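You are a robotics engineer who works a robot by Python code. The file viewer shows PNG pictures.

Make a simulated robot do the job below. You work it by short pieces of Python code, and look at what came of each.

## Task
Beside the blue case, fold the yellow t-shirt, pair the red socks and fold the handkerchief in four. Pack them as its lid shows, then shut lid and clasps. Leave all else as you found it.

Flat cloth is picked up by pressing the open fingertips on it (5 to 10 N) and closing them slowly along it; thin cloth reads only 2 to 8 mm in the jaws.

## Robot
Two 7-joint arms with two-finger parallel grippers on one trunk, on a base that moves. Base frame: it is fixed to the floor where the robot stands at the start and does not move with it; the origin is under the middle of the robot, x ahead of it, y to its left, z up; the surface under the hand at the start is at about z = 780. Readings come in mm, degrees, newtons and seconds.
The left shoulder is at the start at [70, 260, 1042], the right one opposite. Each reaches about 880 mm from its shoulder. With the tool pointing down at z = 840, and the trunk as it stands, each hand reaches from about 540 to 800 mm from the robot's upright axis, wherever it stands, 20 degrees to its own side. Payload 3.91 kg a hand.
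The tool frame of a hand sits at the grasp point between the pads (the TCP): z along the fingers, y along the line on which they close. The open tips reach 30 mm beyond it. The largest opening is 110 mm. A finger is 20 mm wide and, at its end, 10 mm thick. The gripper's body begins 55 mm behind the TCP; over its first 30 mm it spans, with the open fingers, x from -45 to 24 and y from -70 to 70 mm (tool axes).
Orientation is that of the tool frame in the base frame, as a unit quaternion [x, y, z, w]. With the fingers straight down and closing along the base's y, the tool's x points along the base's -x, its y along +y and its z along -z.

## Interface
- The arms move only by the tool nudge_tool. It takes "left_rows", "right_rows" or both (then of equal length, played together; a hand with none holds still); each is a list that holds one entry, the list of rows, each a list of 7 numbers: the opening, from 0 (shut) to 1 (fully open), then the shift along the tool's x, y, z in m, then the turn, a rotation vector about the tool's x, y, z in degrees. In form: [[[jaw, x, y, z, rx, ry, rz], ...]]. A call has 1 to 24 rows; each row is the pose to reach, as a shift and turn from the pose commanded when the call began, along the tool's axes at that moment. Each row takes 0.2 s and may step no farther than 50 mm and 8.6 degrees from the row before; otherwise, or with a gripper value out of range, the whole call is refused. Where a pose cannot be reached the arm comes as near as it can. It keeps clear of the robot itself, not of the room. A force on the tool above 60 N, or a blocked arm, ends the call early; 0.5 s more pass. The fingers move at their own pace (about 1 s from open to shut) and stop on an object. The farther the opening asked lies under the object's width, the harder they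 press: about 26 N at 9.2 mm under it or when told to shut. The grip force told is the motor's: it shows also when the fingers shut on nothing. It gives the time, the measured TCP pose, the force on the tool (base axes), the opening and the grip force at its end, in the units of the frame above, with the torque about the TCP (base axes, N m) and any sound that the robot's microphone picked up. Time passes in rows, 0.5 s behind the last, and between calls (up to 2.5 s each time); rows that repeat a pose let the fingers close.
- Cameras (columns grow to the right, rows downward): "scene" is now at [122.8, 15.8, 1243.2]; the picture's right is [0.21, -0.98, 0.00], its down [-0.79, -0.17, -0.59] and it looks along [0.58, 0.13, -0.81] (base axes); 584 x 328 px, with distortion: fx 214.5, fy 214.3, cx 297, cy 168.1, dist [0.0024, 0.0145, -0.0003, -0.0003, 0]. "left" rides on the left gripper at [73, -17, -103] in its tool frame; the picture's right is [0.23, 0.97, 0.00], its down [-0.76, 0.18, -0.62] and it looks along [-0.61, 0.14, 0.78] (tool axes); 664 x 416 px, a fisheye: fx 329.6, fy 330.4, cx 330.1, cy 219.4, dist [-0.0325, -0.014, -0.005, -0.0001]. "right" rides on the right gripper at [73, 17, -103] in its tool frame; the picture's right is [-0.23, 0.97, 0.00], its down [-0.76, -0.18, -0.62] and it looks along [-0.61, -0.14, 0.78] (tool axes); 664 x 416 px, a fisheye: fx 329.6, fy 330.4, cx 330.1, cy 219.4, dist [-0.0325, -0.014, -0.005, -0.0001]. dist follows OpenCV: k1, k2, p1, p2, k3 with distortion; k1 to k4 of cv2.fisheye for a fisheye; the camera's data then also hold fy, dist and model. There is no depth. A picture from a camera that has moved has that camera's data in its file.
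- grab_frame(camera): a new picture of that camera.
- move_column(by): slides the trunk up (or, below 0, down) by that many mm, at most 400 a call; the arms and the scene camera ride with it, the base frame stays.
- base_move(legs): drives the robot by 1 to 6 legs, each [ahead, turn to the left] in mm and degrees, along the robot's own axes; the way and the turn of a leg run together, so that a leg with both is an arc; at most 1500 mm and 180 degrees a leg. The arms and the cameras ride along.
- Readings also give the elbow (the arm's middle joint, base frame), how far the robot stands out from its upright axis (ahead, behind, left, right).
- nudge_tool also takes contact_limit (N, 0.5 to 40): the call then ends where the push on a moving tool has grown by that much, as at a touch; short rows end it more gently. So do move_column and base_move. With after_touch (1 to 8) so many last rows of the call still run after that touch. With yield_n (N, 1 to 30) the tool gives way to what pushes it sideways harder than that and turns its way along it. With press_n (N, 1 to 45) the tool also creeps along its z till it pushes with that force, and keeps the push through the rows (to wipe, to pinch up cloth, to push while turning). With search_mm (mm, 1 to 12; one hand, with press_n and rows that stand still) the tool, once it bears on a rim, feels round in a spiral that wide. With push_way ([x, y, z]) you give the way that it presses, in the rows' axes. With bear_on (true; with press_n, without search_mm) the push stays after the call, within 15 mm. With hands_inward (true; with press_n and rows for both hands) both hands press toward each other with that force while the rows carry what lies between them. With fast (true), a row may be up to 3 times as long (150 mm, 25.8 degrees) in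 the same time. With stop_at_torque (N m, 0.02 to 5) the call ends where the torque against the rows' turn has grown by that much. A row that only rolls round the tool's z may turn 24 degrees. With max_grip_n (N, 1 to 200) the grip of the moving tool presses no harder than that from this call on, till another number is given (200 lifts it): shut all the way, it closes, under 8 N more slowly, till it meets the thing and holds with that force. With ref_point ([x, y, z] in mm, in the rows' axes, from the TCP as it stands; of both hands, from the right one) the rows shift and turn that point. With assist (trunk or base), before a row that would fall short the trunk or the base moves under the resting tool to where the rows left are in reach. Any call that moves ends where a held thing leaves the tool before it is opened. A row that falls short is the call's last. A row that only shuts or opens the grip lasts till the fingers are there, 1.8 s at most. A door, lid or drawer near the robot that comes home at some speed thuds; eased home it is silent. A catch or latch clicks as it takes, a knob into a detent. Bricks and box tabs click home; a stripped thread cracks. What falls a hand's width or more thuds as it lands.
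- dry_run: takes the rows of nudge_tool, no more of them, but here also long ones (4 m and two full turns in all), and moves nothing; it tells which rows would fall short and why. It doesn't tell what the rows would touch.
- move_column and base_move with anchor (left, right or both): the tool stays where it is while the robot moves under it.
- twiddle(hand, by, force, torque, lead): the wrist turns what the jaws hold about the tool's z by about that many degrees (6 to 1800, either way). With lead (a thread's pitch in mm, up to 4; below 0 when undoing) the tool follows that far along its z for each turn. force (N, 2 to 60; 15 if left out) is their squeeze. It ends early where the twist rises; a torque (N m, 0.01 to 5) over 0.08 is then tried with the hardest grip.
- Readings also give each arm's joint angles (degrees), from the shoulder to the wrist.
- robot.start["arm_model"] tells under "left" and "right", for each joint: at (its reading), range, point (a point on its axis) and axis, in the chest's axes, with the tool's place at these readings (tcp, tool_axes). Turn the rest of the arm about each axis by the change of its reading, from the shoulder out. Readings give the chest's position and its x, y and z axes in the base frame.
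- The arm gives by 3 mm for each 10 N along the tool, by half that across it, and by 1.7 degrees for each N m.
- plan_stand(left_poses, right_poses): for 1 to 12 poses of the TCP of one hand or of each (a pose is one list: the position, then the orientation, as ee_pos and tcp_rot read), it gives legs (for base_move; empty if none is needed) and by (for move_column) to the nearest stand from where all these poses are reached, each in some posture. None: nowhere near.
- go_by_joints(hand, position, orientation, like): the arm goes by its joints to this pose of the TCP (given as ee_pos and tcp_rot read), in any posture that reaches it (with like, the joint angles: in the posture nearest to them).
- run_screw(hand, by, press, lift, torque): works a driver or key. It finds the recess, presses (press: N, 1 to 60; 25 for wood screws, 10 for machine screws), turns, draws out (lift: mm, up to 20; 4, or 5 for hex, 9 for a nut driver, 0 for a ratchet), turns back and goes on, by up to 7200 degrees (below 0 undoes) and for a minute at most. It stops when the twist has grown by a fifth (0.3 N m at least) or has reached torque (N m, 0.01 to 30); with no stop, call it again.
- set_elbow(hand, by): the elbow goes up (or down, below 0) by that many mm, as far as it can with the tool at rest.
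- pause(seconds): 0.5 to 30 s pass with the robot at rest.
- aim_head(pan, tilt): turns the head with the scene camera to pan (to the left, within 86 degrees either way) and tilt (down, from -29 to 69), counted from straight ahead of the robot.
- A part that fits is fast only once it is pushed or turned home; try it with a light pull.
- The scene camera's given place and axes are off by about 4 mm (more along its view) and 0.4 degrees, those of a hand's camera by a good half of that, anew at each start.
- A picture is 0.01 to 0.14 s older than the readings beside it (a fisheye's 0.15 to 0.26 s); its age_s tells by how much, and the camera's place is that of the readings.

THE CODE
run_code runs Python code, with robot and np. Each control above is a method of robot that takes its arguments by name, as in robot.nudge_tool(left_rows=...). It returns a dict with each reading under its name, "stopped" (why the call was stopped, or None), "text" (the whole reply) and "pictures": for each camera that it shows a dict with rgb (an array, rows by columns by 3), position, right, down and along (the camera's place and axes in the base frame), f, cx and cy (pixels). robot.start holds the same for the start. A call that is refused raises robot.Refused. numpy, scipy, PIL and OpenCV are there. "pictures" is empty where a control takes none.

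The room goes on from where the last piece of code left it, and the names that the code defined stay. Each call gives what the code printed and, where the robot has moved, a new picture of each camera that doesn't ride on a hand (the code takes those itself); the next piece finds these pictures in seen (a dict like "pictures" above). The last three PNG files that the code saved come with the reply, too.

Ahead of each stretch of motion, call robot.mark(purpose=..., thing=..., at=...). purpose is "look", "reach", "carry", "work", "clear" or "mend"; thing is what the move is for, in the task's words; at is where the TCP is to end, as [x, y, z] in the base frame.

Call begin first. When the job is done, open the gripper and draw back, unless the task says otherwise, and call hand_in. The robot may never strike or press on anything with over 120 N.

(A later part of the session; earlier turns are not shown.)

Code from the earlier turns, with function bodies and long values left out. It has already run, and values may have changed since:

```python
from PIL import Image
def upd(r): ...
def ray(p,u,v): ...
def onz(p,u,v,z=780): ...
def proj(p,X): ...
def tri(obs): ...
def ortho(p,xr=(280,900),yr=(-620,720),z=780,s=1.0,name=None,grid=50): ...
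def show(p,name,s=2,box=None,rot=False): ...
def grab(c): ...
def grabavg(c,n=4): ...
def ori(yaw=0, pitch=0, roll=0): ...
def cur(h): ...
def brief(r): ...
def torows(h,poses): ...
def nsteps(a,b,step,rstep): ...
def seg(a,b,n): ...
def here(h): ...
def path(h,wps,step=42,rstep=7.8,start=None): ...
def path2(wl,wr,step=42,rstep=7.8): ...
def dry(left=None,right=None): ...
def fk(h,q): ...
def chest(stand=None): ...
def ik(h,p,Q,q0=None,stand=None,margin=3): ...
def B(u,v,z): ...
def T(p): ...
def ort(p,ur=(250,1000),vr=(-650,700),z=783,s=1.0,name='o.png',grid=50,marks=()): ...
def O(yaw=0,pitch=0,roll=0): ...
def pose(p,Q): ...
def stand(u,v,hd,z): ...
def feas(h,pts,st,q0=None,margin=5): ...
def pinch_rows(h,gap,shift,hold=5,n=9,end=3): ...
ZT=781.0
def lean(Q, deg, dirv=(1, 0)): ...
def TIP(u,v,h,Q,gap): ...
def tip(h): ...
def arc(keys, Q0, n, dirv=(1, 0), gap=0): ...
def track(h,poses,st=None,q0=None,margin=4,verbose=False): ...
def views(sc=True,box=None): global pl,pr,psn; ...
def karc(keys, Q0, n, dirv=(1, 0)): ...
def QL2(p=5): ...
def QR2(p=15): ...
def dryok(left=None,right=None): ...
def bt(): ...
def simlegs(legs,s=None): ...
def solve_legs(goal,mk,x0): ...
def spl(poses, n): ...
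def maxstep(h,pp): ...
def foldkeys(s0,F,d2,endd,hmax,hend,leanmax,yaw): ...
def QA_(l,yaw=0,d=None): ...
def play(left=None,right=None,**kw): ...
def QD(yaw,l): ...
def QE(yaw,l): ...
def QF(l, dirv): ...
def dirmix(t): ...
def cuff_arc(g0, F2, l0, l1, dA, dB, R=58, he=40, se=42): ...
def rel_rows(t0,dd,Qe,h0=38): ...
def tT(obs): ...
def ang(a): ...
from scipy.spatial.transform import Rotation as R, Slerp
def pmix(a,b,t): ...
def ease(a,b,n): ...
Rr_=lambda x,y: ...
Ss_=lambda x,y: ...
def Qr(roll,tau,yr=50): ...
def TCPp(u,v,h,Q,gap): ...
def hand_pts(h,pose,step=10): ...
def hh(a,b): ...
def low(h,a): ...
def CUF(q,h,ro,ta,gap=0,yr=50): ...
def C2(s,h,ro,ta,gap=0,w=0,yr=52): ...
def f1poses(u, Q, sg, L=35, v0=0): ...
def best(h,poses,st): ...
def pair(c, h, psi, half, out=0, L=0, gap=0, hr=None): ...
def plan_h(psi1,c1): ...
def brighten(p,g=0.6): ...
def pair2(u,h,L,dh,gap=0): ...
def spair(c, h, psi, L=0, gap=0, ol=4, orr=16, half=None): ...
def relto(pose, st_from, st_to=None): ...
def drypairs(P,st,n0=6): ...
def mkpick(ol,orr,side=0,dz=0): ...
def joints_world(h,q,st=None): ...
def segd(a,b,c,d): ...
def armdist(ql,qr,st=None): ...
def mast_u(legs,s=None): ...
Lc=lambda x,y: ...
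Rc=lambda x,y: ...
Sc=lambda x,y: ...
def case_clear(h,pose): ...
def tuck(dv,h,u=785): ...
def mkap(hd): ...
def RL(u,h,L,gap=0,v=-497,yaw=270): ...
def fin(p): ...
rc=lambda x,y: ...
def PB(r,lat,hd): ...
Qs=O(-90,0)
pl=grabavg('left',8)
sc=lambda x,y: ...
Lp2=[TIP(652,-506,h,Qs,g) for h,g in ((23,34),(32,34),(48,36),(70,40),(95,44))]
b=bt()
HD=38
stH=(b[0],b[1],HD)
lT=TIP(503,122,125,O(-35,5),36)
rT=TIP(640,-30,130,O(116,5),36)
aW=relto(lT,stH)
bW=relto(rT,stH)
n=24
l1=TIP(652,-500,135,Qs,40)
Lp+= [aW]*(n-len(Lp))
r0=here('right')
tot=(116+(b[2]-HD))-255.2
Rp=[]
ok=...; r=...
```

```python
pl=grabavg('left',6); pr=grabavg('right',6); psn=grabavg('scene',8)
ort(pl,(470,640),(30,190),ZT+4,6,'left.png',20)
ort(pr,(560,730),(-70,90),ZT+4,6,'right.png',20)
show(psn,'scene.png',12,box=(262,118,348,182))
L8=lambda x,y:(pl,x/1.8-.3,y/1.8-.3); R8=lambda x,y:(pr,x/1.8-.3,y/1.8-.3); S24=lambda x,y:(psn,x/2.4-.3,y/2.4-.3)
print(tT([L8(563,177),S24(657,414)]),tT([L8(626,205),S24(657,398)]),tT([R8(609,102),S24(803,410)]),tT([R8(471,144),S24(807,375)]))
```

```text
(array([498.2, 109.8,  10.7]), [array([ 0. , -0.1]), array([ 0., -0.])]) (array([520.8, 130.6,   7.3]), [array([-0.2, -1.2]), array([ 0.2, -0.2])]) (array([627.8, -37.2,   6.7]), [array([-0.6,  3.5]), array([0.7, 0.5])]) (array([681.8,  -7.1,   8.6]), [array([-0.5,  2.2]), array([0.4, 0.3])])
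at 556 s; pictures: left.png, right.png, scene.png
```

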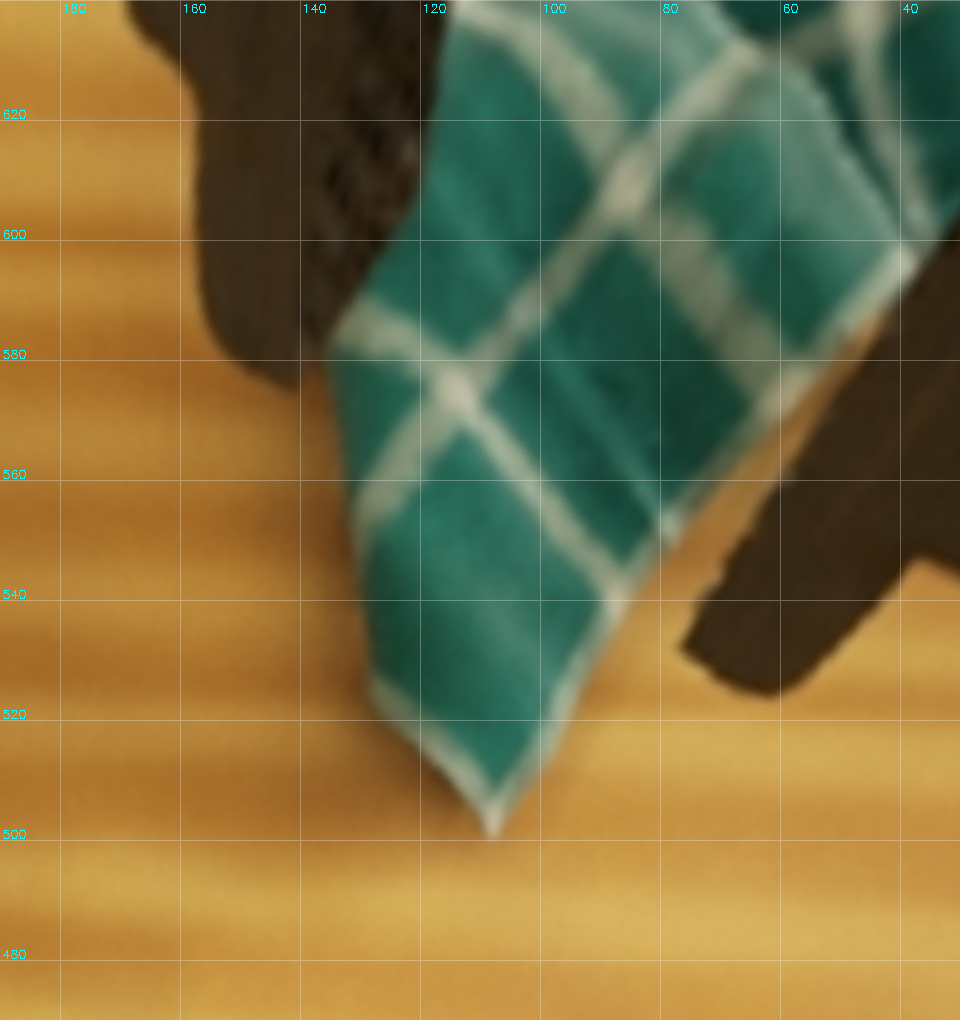

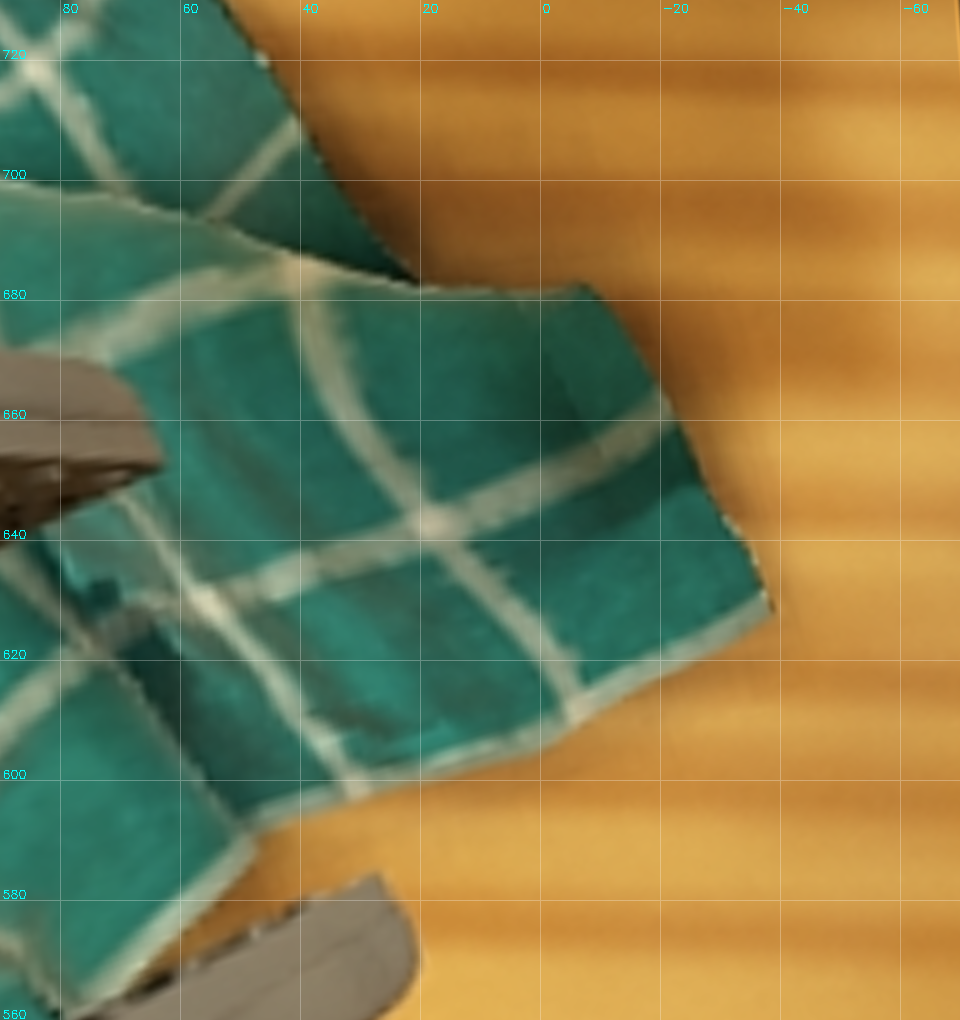

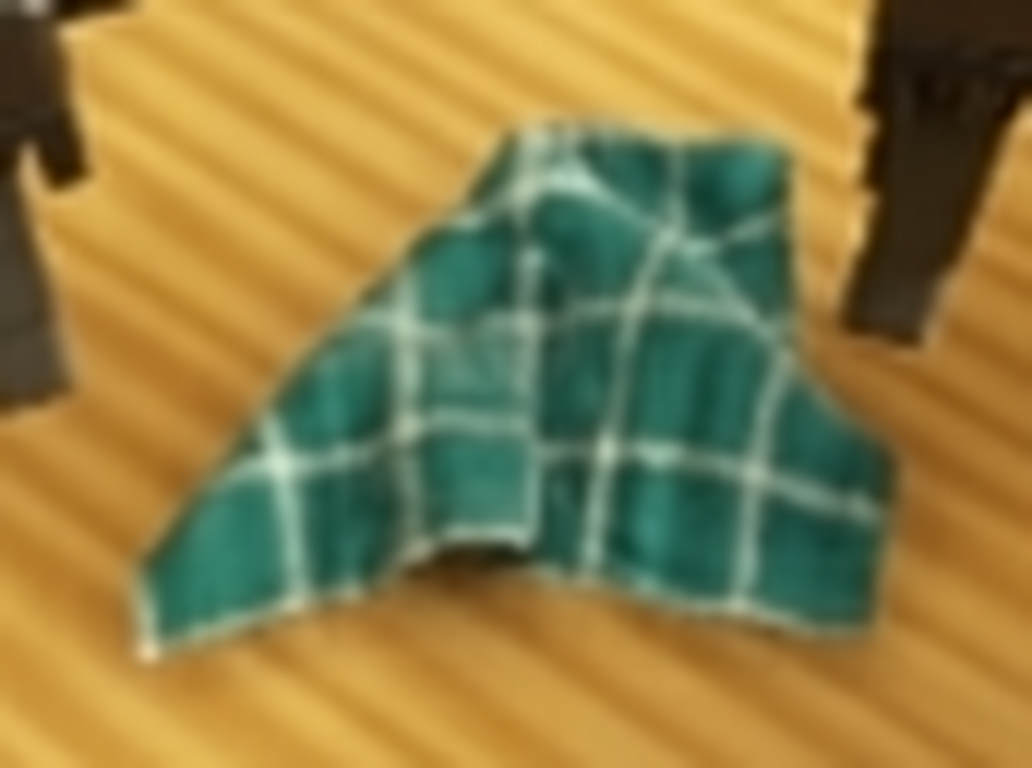

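```python
QL=O(-95,0); QRr=O(118,5)
lG=TIP(511,108,11,QL,38); rG=TIP(633,-15,9,QRr,38)
Lp=spl([here('left'),TIP(507,114,80,lean(O(-75,0),2,ang(130)),38),TIP(511,108,35,QL,38),lG],11)
Rp=spl([here('right'),TIP(634,-18,82,QRr,38),TIP(633,-15,35,QRr,38),rG],11)
print([round(hh(x,y)) for x,y in zip(Lp,Rp)],min(min(case_clear('right',x)) for x in Rp))
ok=dryok(Lp,Rp); print(ok)
if ok[0]:
    robot.mark(purpose='reach',thing='handkerchief',at=[round(float(x)) for x in rG[0]])
    r=play(Lp,Rp); print(tip('left'),tip('right')); views(box=(250,100,360,190))
```

```text
[103, 105, 91, 78, 67, 58, 53, 53, 53, 53, 53] 45
(True, '')
t=558.9 stopped=None
 left p=[484.7, 194.9, 821.6] q=[0.678, 0.736, 0.002, -0.001] F=[0.0, -0.4, -0.6] gap=37.5 grip=0.1 J=[103.4, 2.6, -124.1, 87.6, -57.1, 14.4, 40.8]
 right p=[627.3, 92.6, 820.2] q=[0.898, -0.438, -0.039, -0.017] F=[-0.3, -0.3, 0.3] gap=37.0 grip=0.0 J=[98.1, 13.9, -114.9, 88.5, -62.3, 8.9, 86.3]
  >left joints allow a turn about the tool's z of: [220.0, -140.0]
  >right joints allow a turn about the tool's z of: [90.0, -270.0]
[511.2 107.9  10.6] [632.6 -15.5   9.3]
at 559 s; pictures: scene, left.png, right.png, scene.png
```

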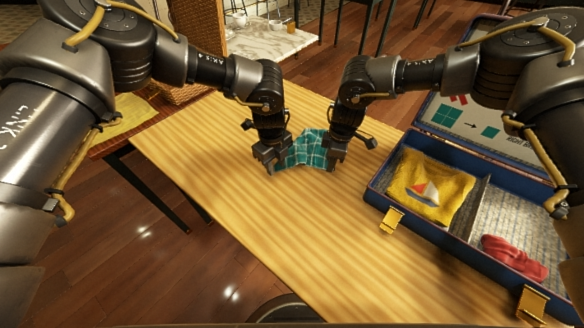

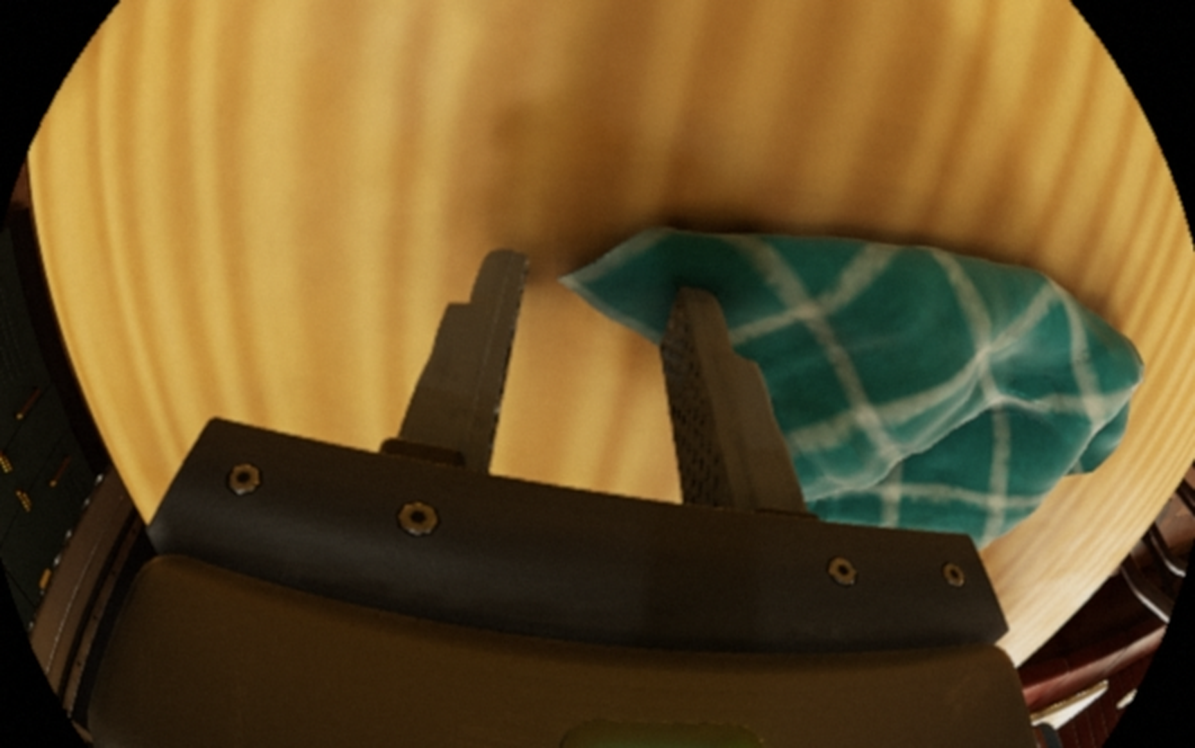

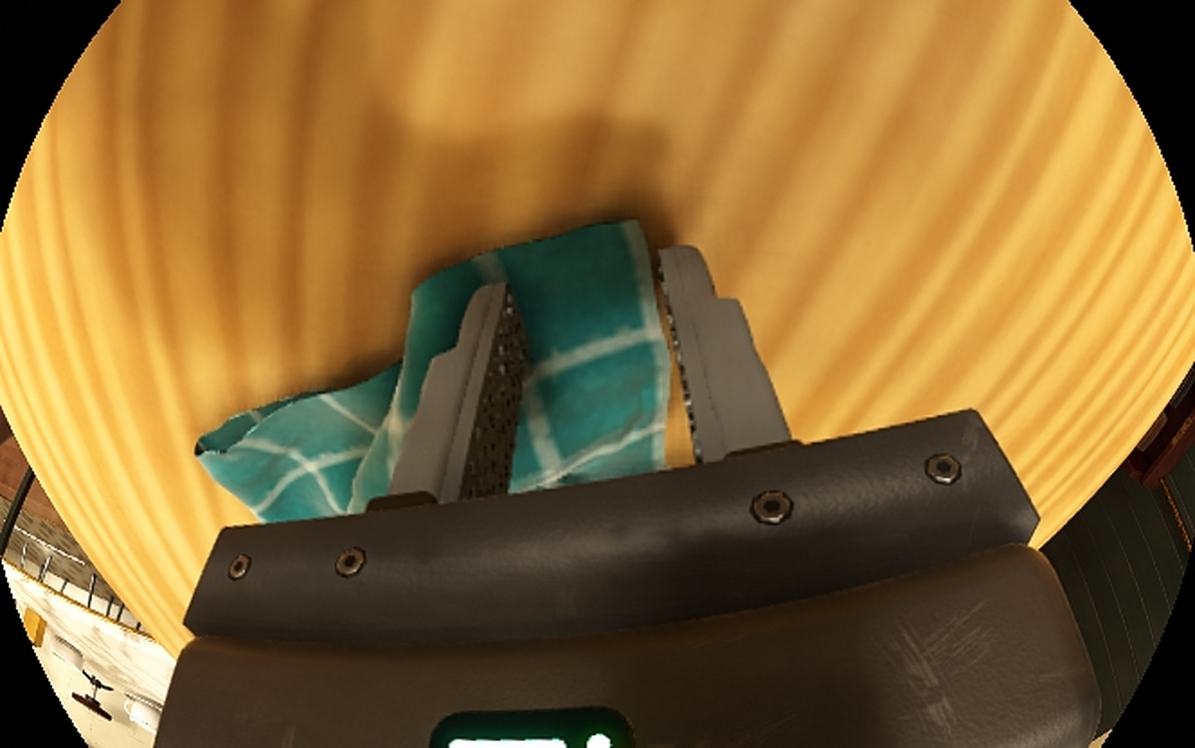

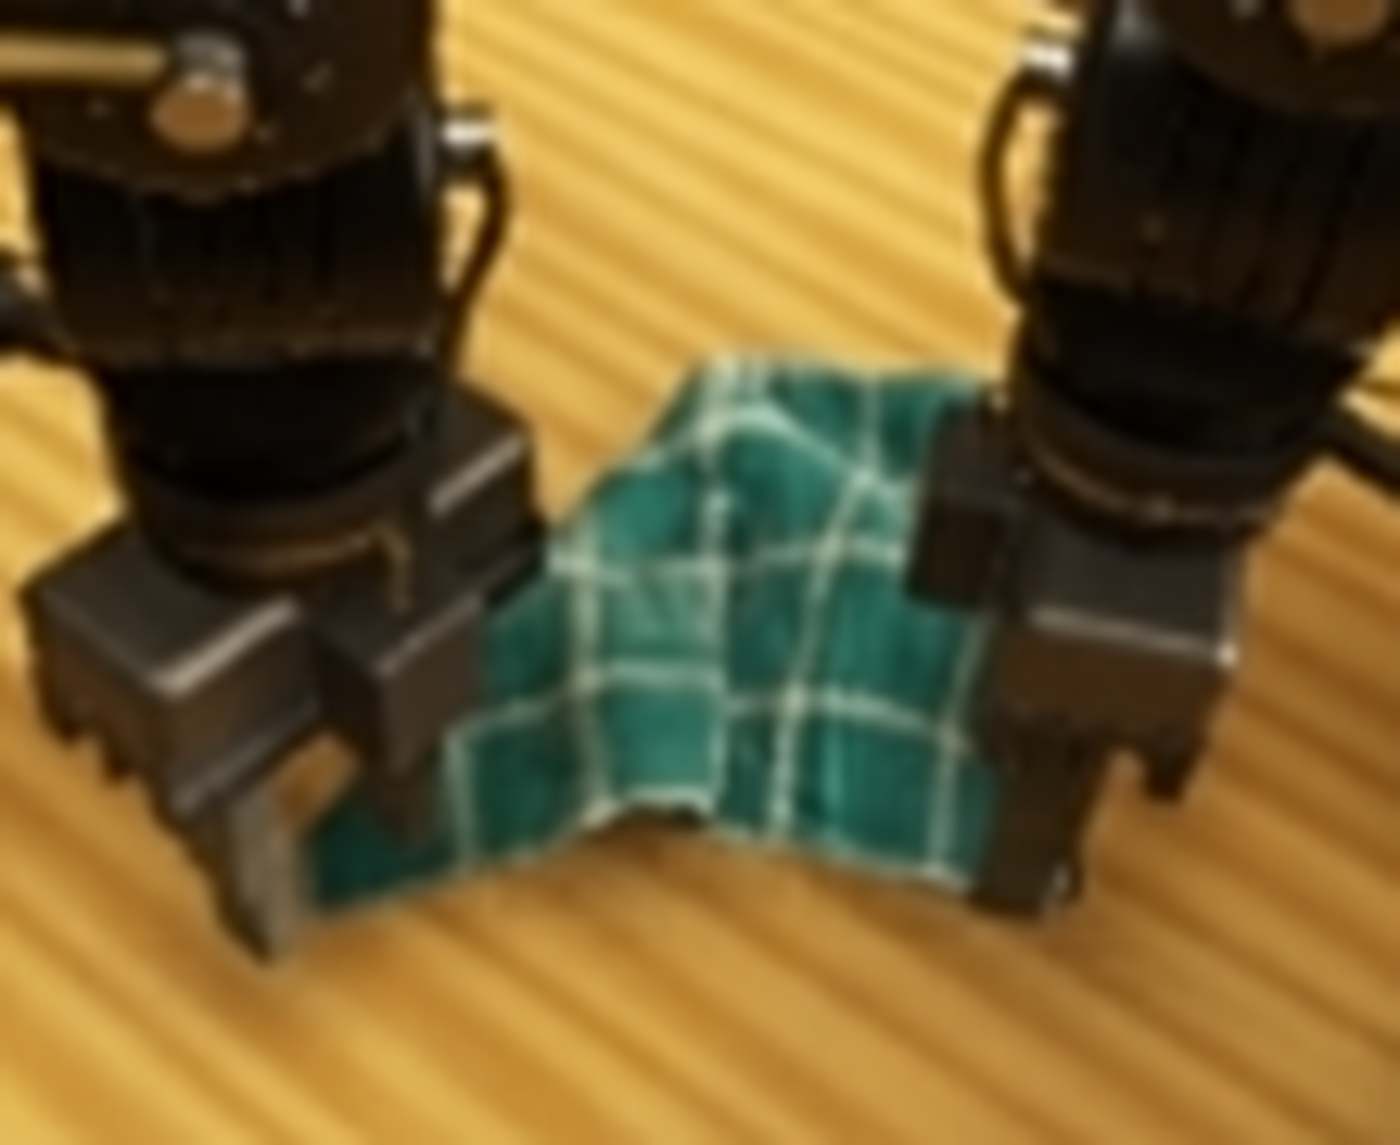

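```python
robot.mark(purpose='work',thing='handkerchief',at=[round(float(x)) for x in cur('right')[0]])
r=play(pinch_rows('left',38,(4,0),hold=6,n=8),pinch_rows('right',38,(2,1),hold=6,n=8),press_n=7); print(tip('left'),tip('right')); views(box=(250,100,360,190))
```

```text
t=568.6 stopped=None
 left p=[488.1, 195.5, 811.3] q=[0.677, 0.736, 0.001, 0.001] F=[-0.6, -0.1, 8.2] gap=1.6 grip=14.9 J=[101.7, 2.1, -124.2, 85.6, -56.9, 14.0, 39.7]
 right p=[627.6, 94.7, 811.9] q=[0.898, -0.437, -0.037, -0.019] F=[-1.4, -0.9, 6.3] gap=2.1 grip=25.5 J=[96.9, 13.4, -115.0, 87.1, -62.1, 8.2, 85.5]
  >left joints allow a turn about the tool's z of: [220.0, -140.0]
  >right joints allow a turn about the tool's z of: [90.0, -270.0]
[514.7 107.8   0.3] [633.4 -13.5   1. ]
at 569 s; pictures: scene, left.png, right.png, scene.png
```

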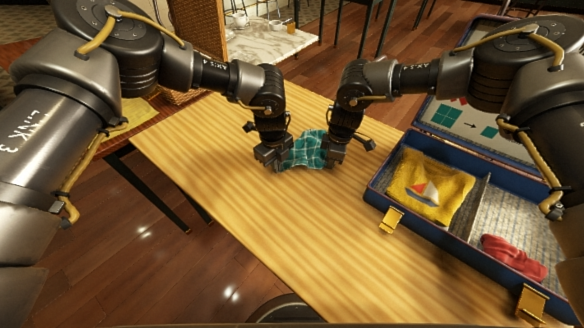

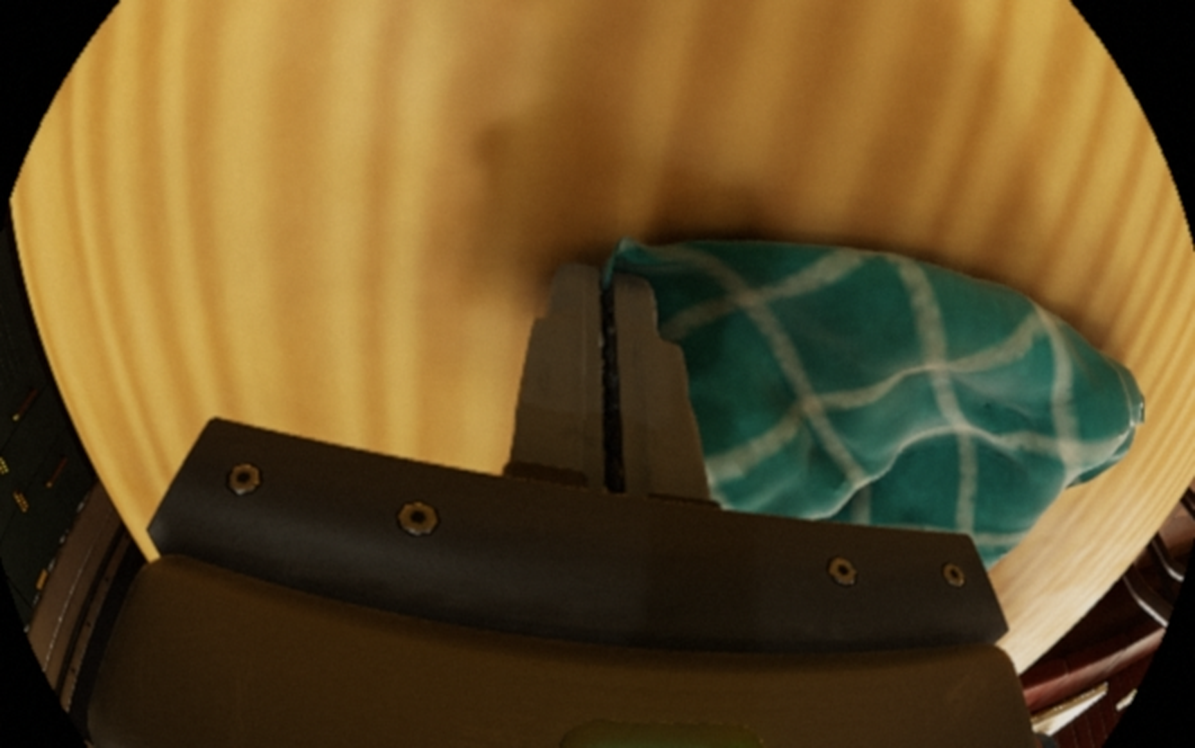

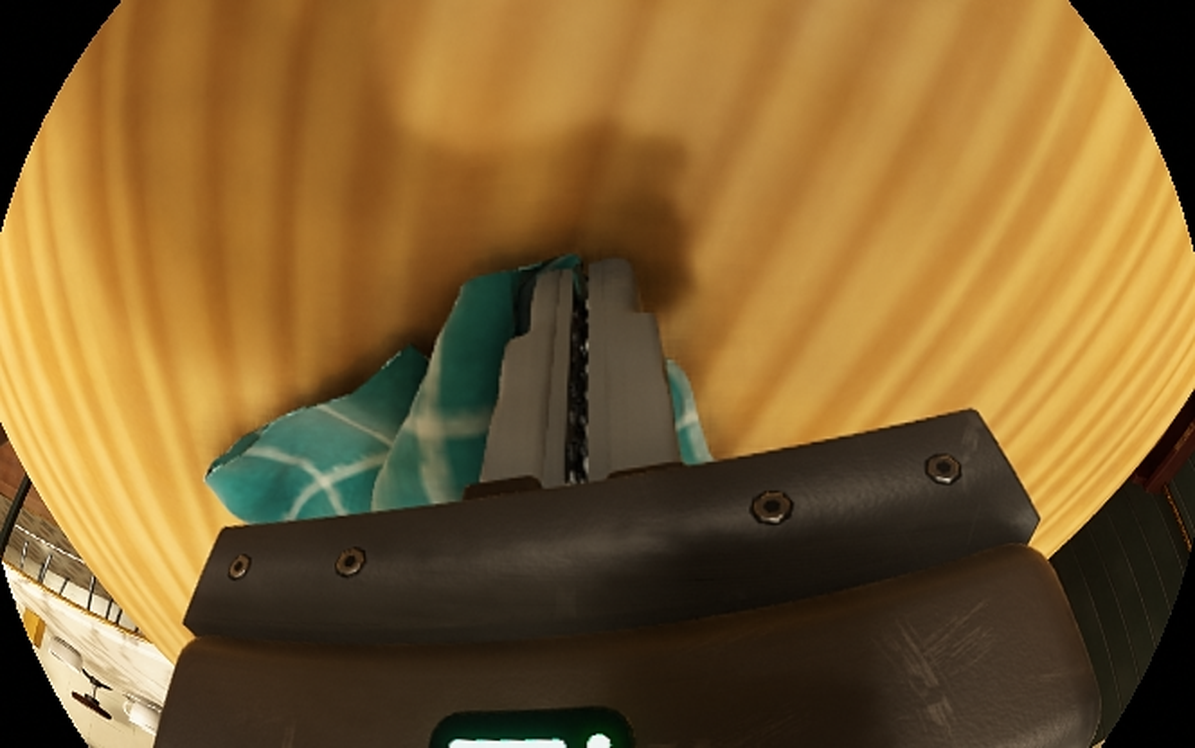

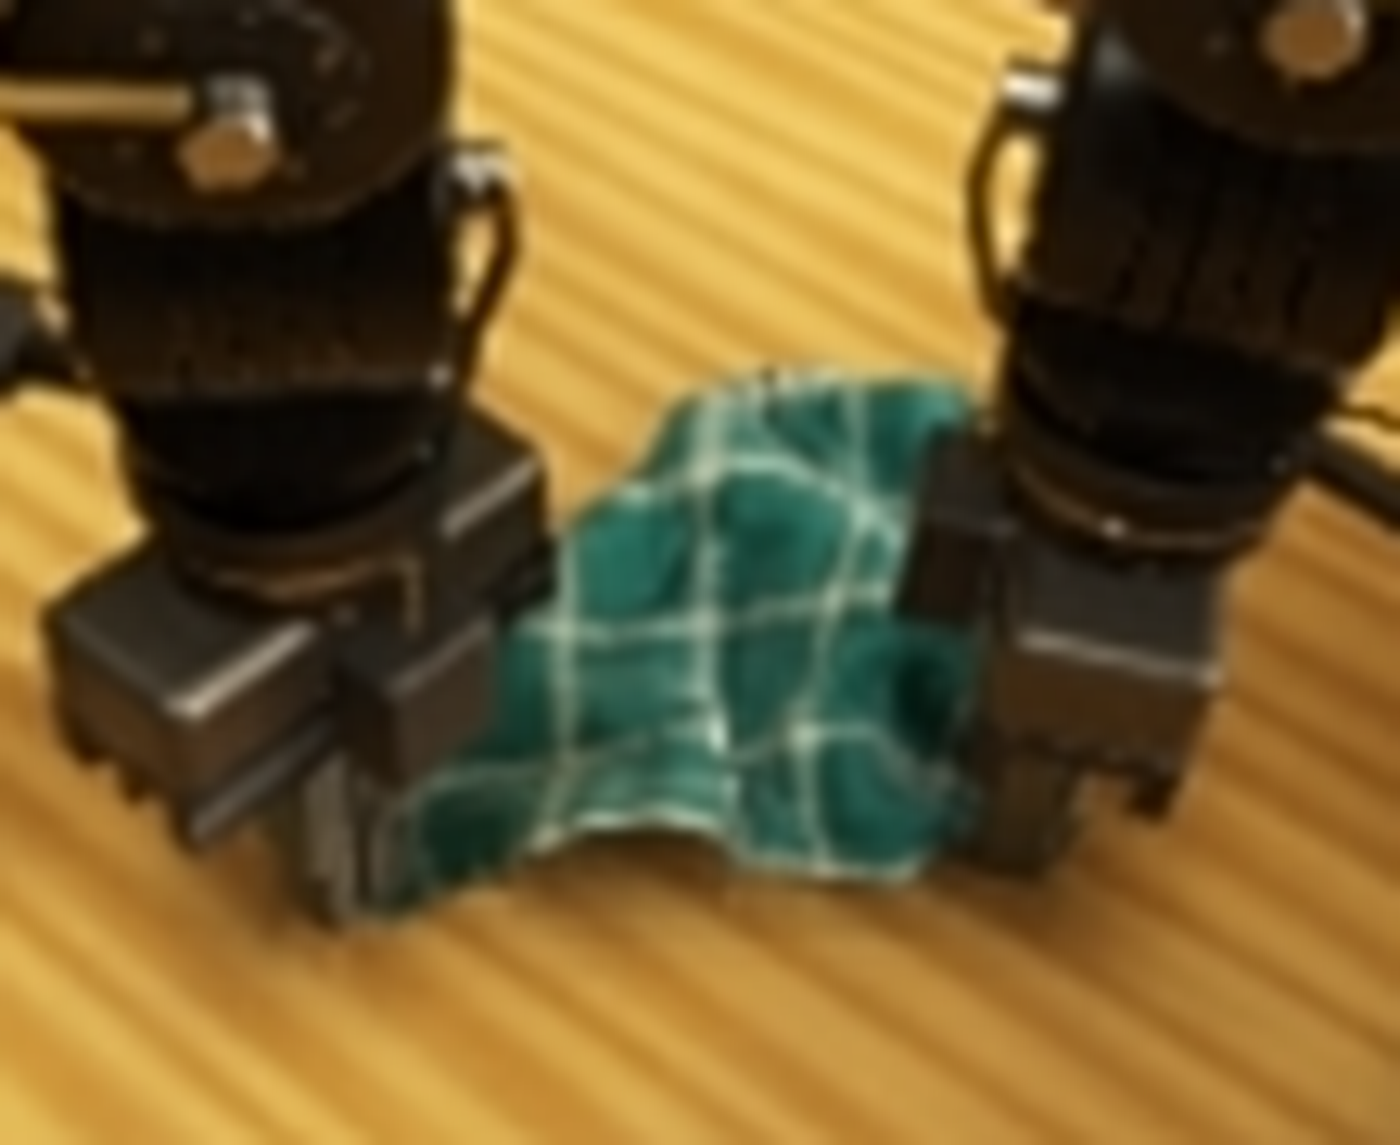

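```python
b=bt(); HD=b[2]
def HP(r,h,half=95,ln=0,dl=(0,0),dr=(0,0),gap=0,yl=-157,yr=90):
    ql=lean(O(HD+yl,0),ln,ang(HD+180)); qr=lean(O(HD+yr,4),ln,ang(HD+180))
    return TIP(*PB(r+dl[0],half+dl[1],HD),h,ql,gap),TIP(*PB(r+dr[0],-half+dr[1],HD),h,qr,gap)
def rl(t): 
    d=np.array(t[:2])-b[:2]; a=np.radians(HD); return np.round([d[0]*np.cos(a)+d[1]*np.sin(a),-d[0]*np.sin(a)+d[1]*np.cos(a)]+list(t[2:]),1)
print(rl(tip('left')),rl(tip('right')))
w1=HP(545,60,86,0,dl=(0,-18),dr=(5,-18),yl=-146,yr=84); w2=HP(520,160,93,0,dl=(0,-8),dr=(0,-8)); w3=HP(490,255,95)
Lp=spl([here('left'),w1[0],w2[0],w3[0]],14); Rp=spl([here('right'),w1[1],w2[1],w3[1]],14)
Lp=[(p,q,0) for p,q,_ in Lp]; Rp=[(p,q,0) for p,q,_ in Rp]
print([round(hh(x,y)) for x,y in zip(Lp,Rp)])
ok=dryok(Lp,Rp); print(ok)
if ok[0]:
    robot.mark(purpose='work',thing='handkerchief',at=[round(float(x)) for x in Rp[-1][0]])
    r=play(Lp,Rp); print(rl(tip('left')),rl(tip('right'))); views(box=(200,60,390,220))
```

```text
[541.6  60.2   0.3] [ 557.2 -108.7    1. ]
[50, 50, 50, 50, 49, 51, 55, 60, 64, 66, 68, 69, 69, 69]
(True, '')
t=572.5 stopped=None
 left p=[428.2, 179.1, 1062.0] q=[0.807, 0.59, -0.002, 0.0] F=[0.2, -0.4, -0.3] gap=1.6 grip=14.5 J=[131.5, 11.2, -115.2, 101.4, -66.0, 36.9, 22.1]
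 right p=[574.8, 53.9, 1062.8] q=[0.935, -0.352, -0.036, -0.013] F=[-0.1, -0.2, -0.1] gap=2.1 grip=25.8 J=[127.9, 15.2, -109.3, 102.1, -68.6, 34.1, 88.8]
  >left joints allow a turn about the tool's z of: [200.0, -150.0]
  >right joints allow a turn about the tool's z of: [80.0, -270.0]
[489.8  94.9 251. ] [491.3 -95.7 251.9]
at 574 s; pictures: scene, left.png, right.png, scene.png
```

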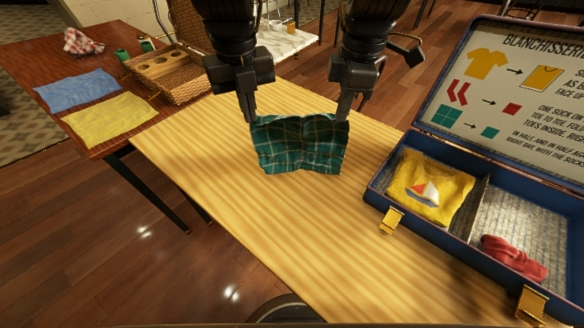

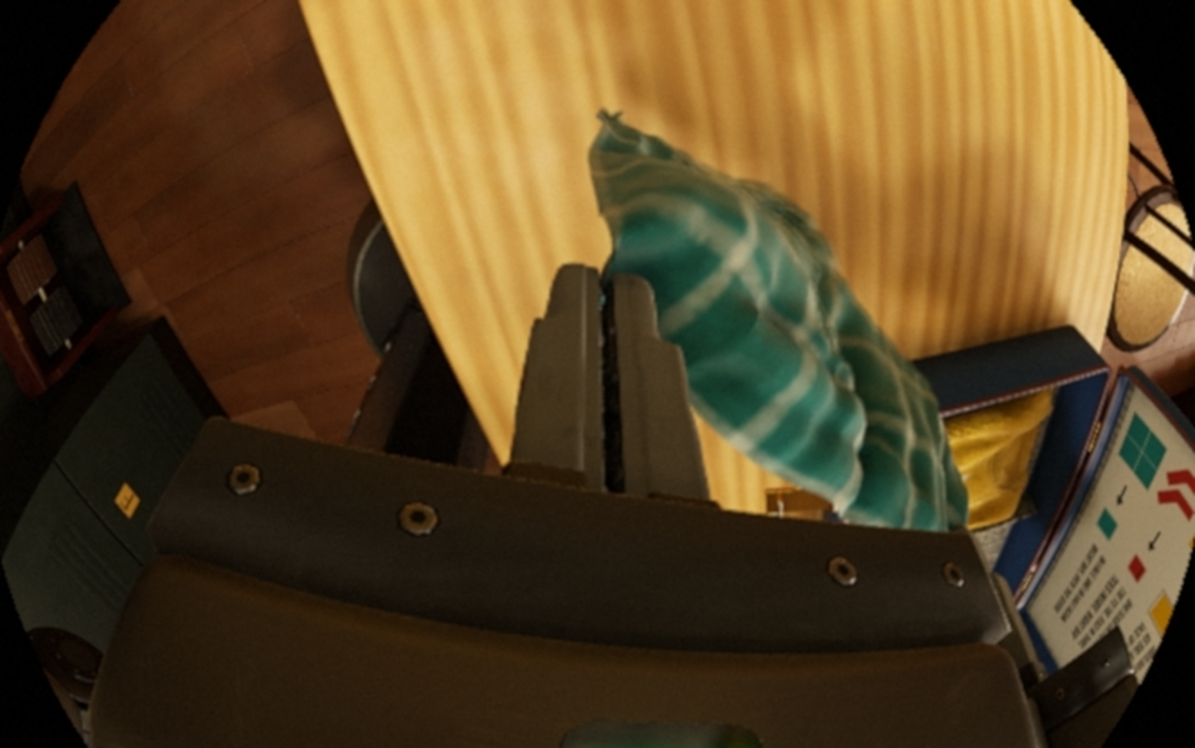

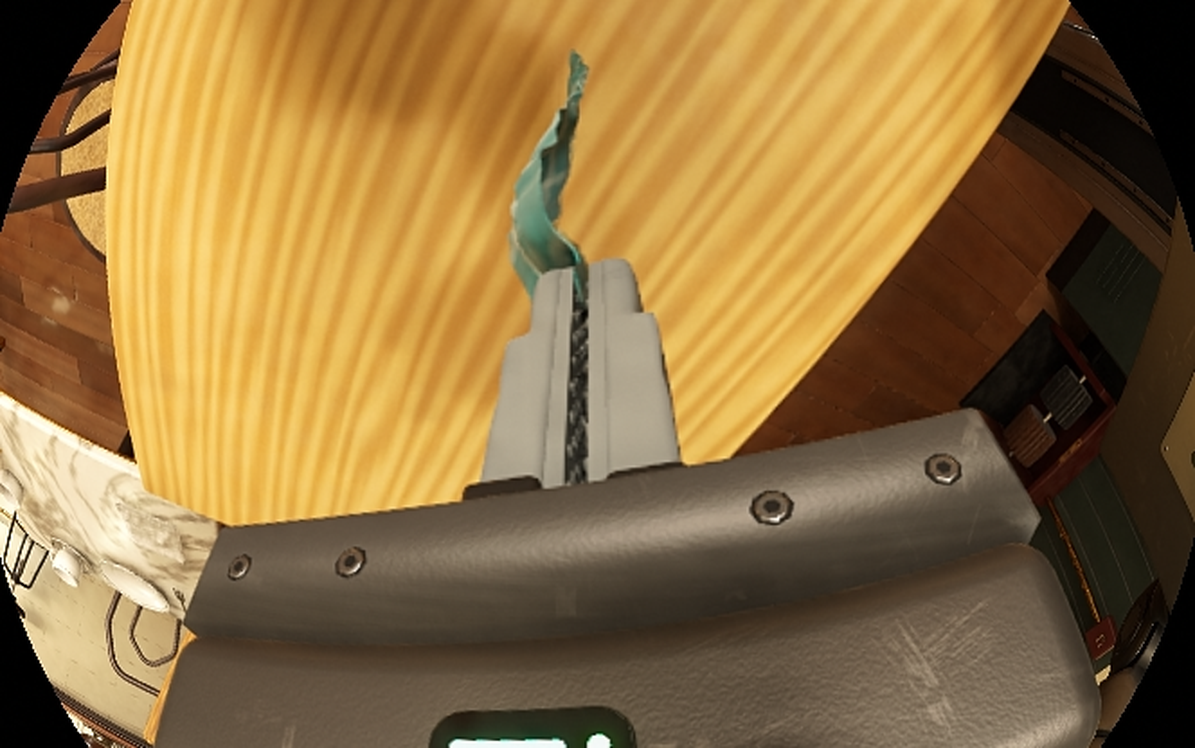

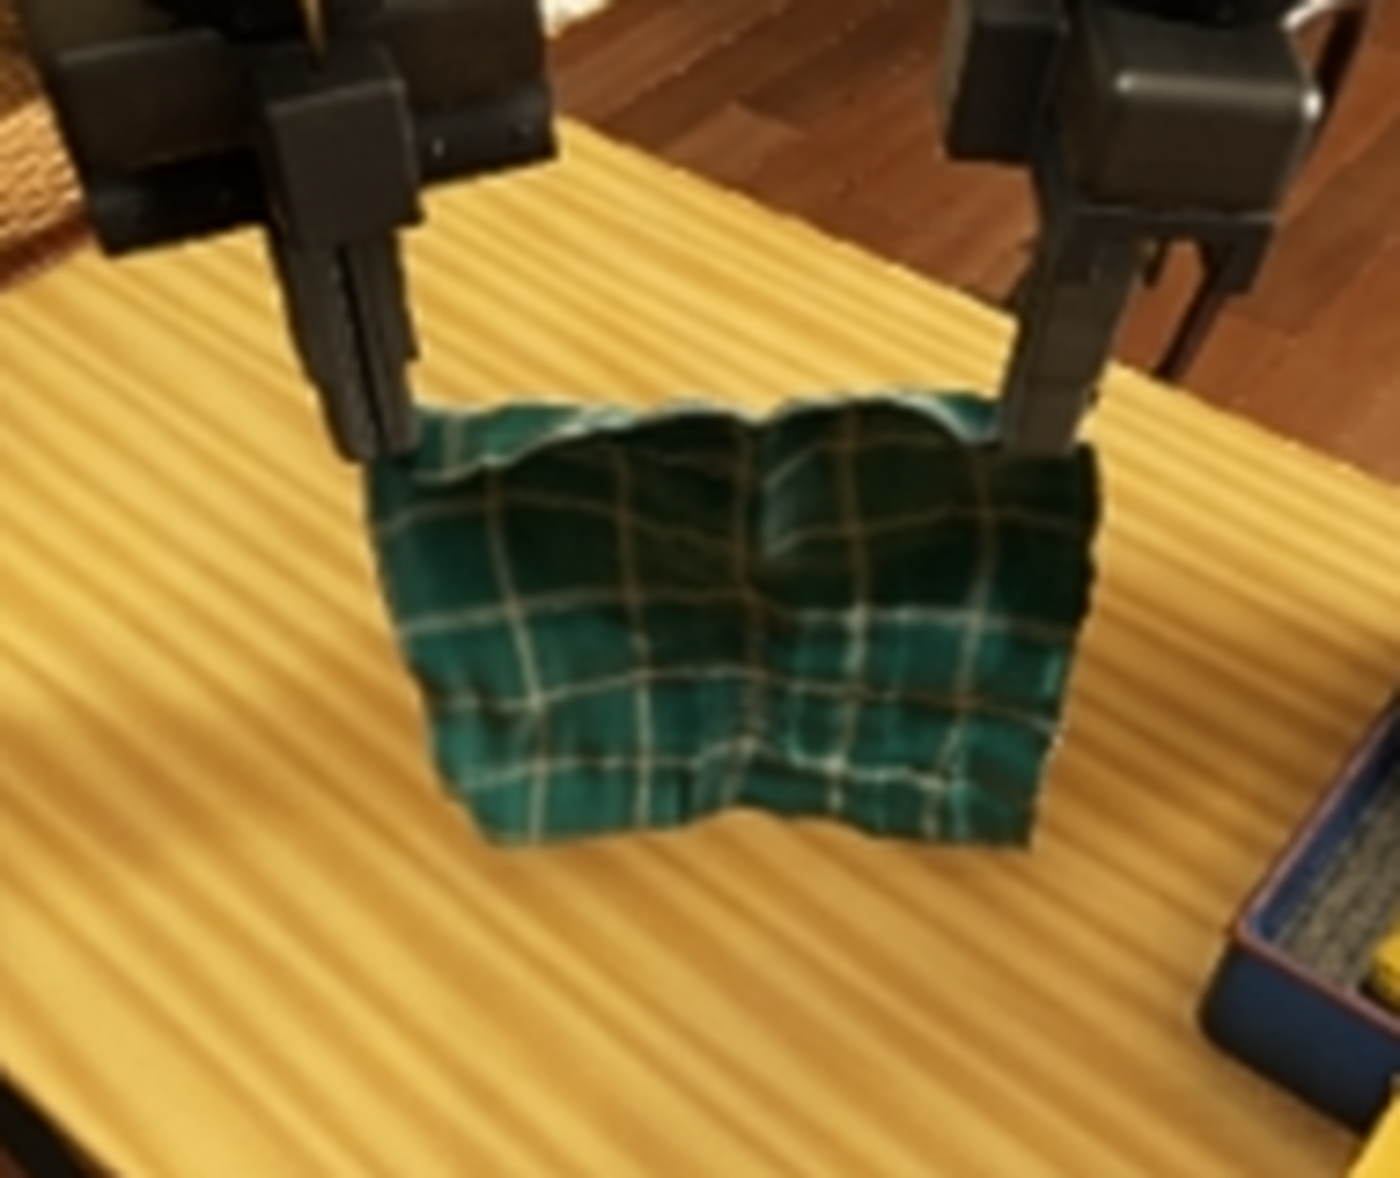

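```python
def HP2(r,h,half=100,lat=-15,ln=0,gap=0,dl=(0,0),dr=(0,0)):
    return HP(r,h,half,ln,dl=(dl[0],lat+dl[1]),dr=(dr[0],lat+dr[1]),gap=gap)
W=[HP2(492,232,99,-8),HP2(545,200,100,-13),HP2(615,160,100),HP2(670,122,100),HP2(692,100,100)]
Lp=spl([here('left')]+[w[0] for w in W],18); Rp=spl([here('right')]+[w[1] for w in W],18)
Lp=[(p,q,0) for p,q,_ in Lp]; Rp=[(p,q,0) for p,q,_ in Rp]
ok=dryok(Lp,Rp); print(ok)
def ortR(p,rr=(440,760),lr=(-180,160),z=ZT+2,s=3,name='o.png',grid=20):
    q=dict(p); Rz=R.from_euler('z',-HD,degrees=True); o=np.array([b[0],b[1],0])
    q['position']=Rz.apply(T(p['position'])-o)
    for k in('right','down','along'): q[k]=Rz.apply(T(p[k]))
    im=ortho(q,rr,lr,z,s,None,grid); Image.fromarray(im).save(name); return im
if ok[0]:
    robot.mark(purpose='work',thing='handkerchief',at=[round(float(x)) for x in Rp[-1][0]])
    r=play(Lp,Rp); print(rl(tip('left')),rl(tip('right'))); views(box=(230,80,370,200))
    psn=grabavg('scene',8); ortR(psn)
```

```text
(False, 'left hand would fall short: row 18 (row 18: joint 3 at its end (1 is at the shoulder); short by 6.0 mm and 0.0 degrees; another posture of the arm reaches the last pose; ')
at 574 s; pictures: scene
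```

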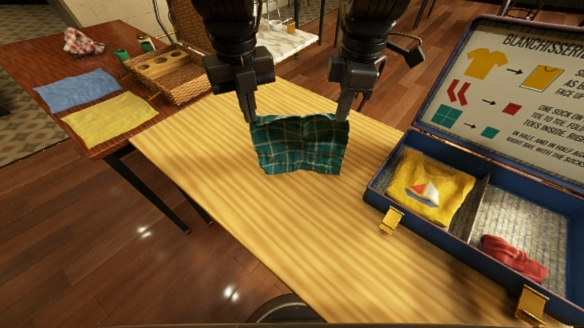

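```python
W=[HP2(490,232,99,-6,1),HP2(540,200,100,-10,3),HP2(608,160,100,-10,6),HP2(662,122,100,-10,9),HP2(684,100,100,-10,11)]
Lp=spl([here('left')]+[w[0] for w in W],18); Rp=spl([here('right')]+[w[1] for w in W],18)
Lp=[(p,q,0) for p,q,_ in Lp]; Rp=[(p,q,0) for p,q,_ in Rp]
ok=dryok(Lp,Rp); print(ok)
if ok[0]:
    robot.mark(purpose='work',thing='handkerchief',at=[round(float(x)) for x in Rp[-1][0]])
    r=play(Lp,Rp); print(rl(tip('left')),rl(tip('right'))); views(box=(230,80,370,200))
    psn=grabavg('scene',8); ortR(psn)
```

```text
(True, '')
t=578.5 stopped=None
 left p=[555.5, 318.1, 911.6] q=[0.806, 0.585, 0.093, -0.024] F=[-0.2, -0.5, -0.3] gap=1.6 grip=14.9 J=[107.6, -1.0, -127.4, 60.3, -59.5, 23.5, -1.7]
 right p=[707.2, 186.5, 910.2] q=[0.935, -0.342, 0.001, -0.099] F=[-0.1, -0.3, 0.1] gap=2.1 grip=25.5 J=[107.5, 4.3, -125.5, 64.3, -56.6, 22.5, 64.3]
  >left joints allow a turn about the tool's z of: [180.0, -190.0]
  >right joints allow a turn about the tool's z of: [120.0, -250.0]
[684.1  89.7 101.2] [ 683.7 -109.2   99.8]
at 579 s; pictures: scene, right.png, scene.png, o.png
```

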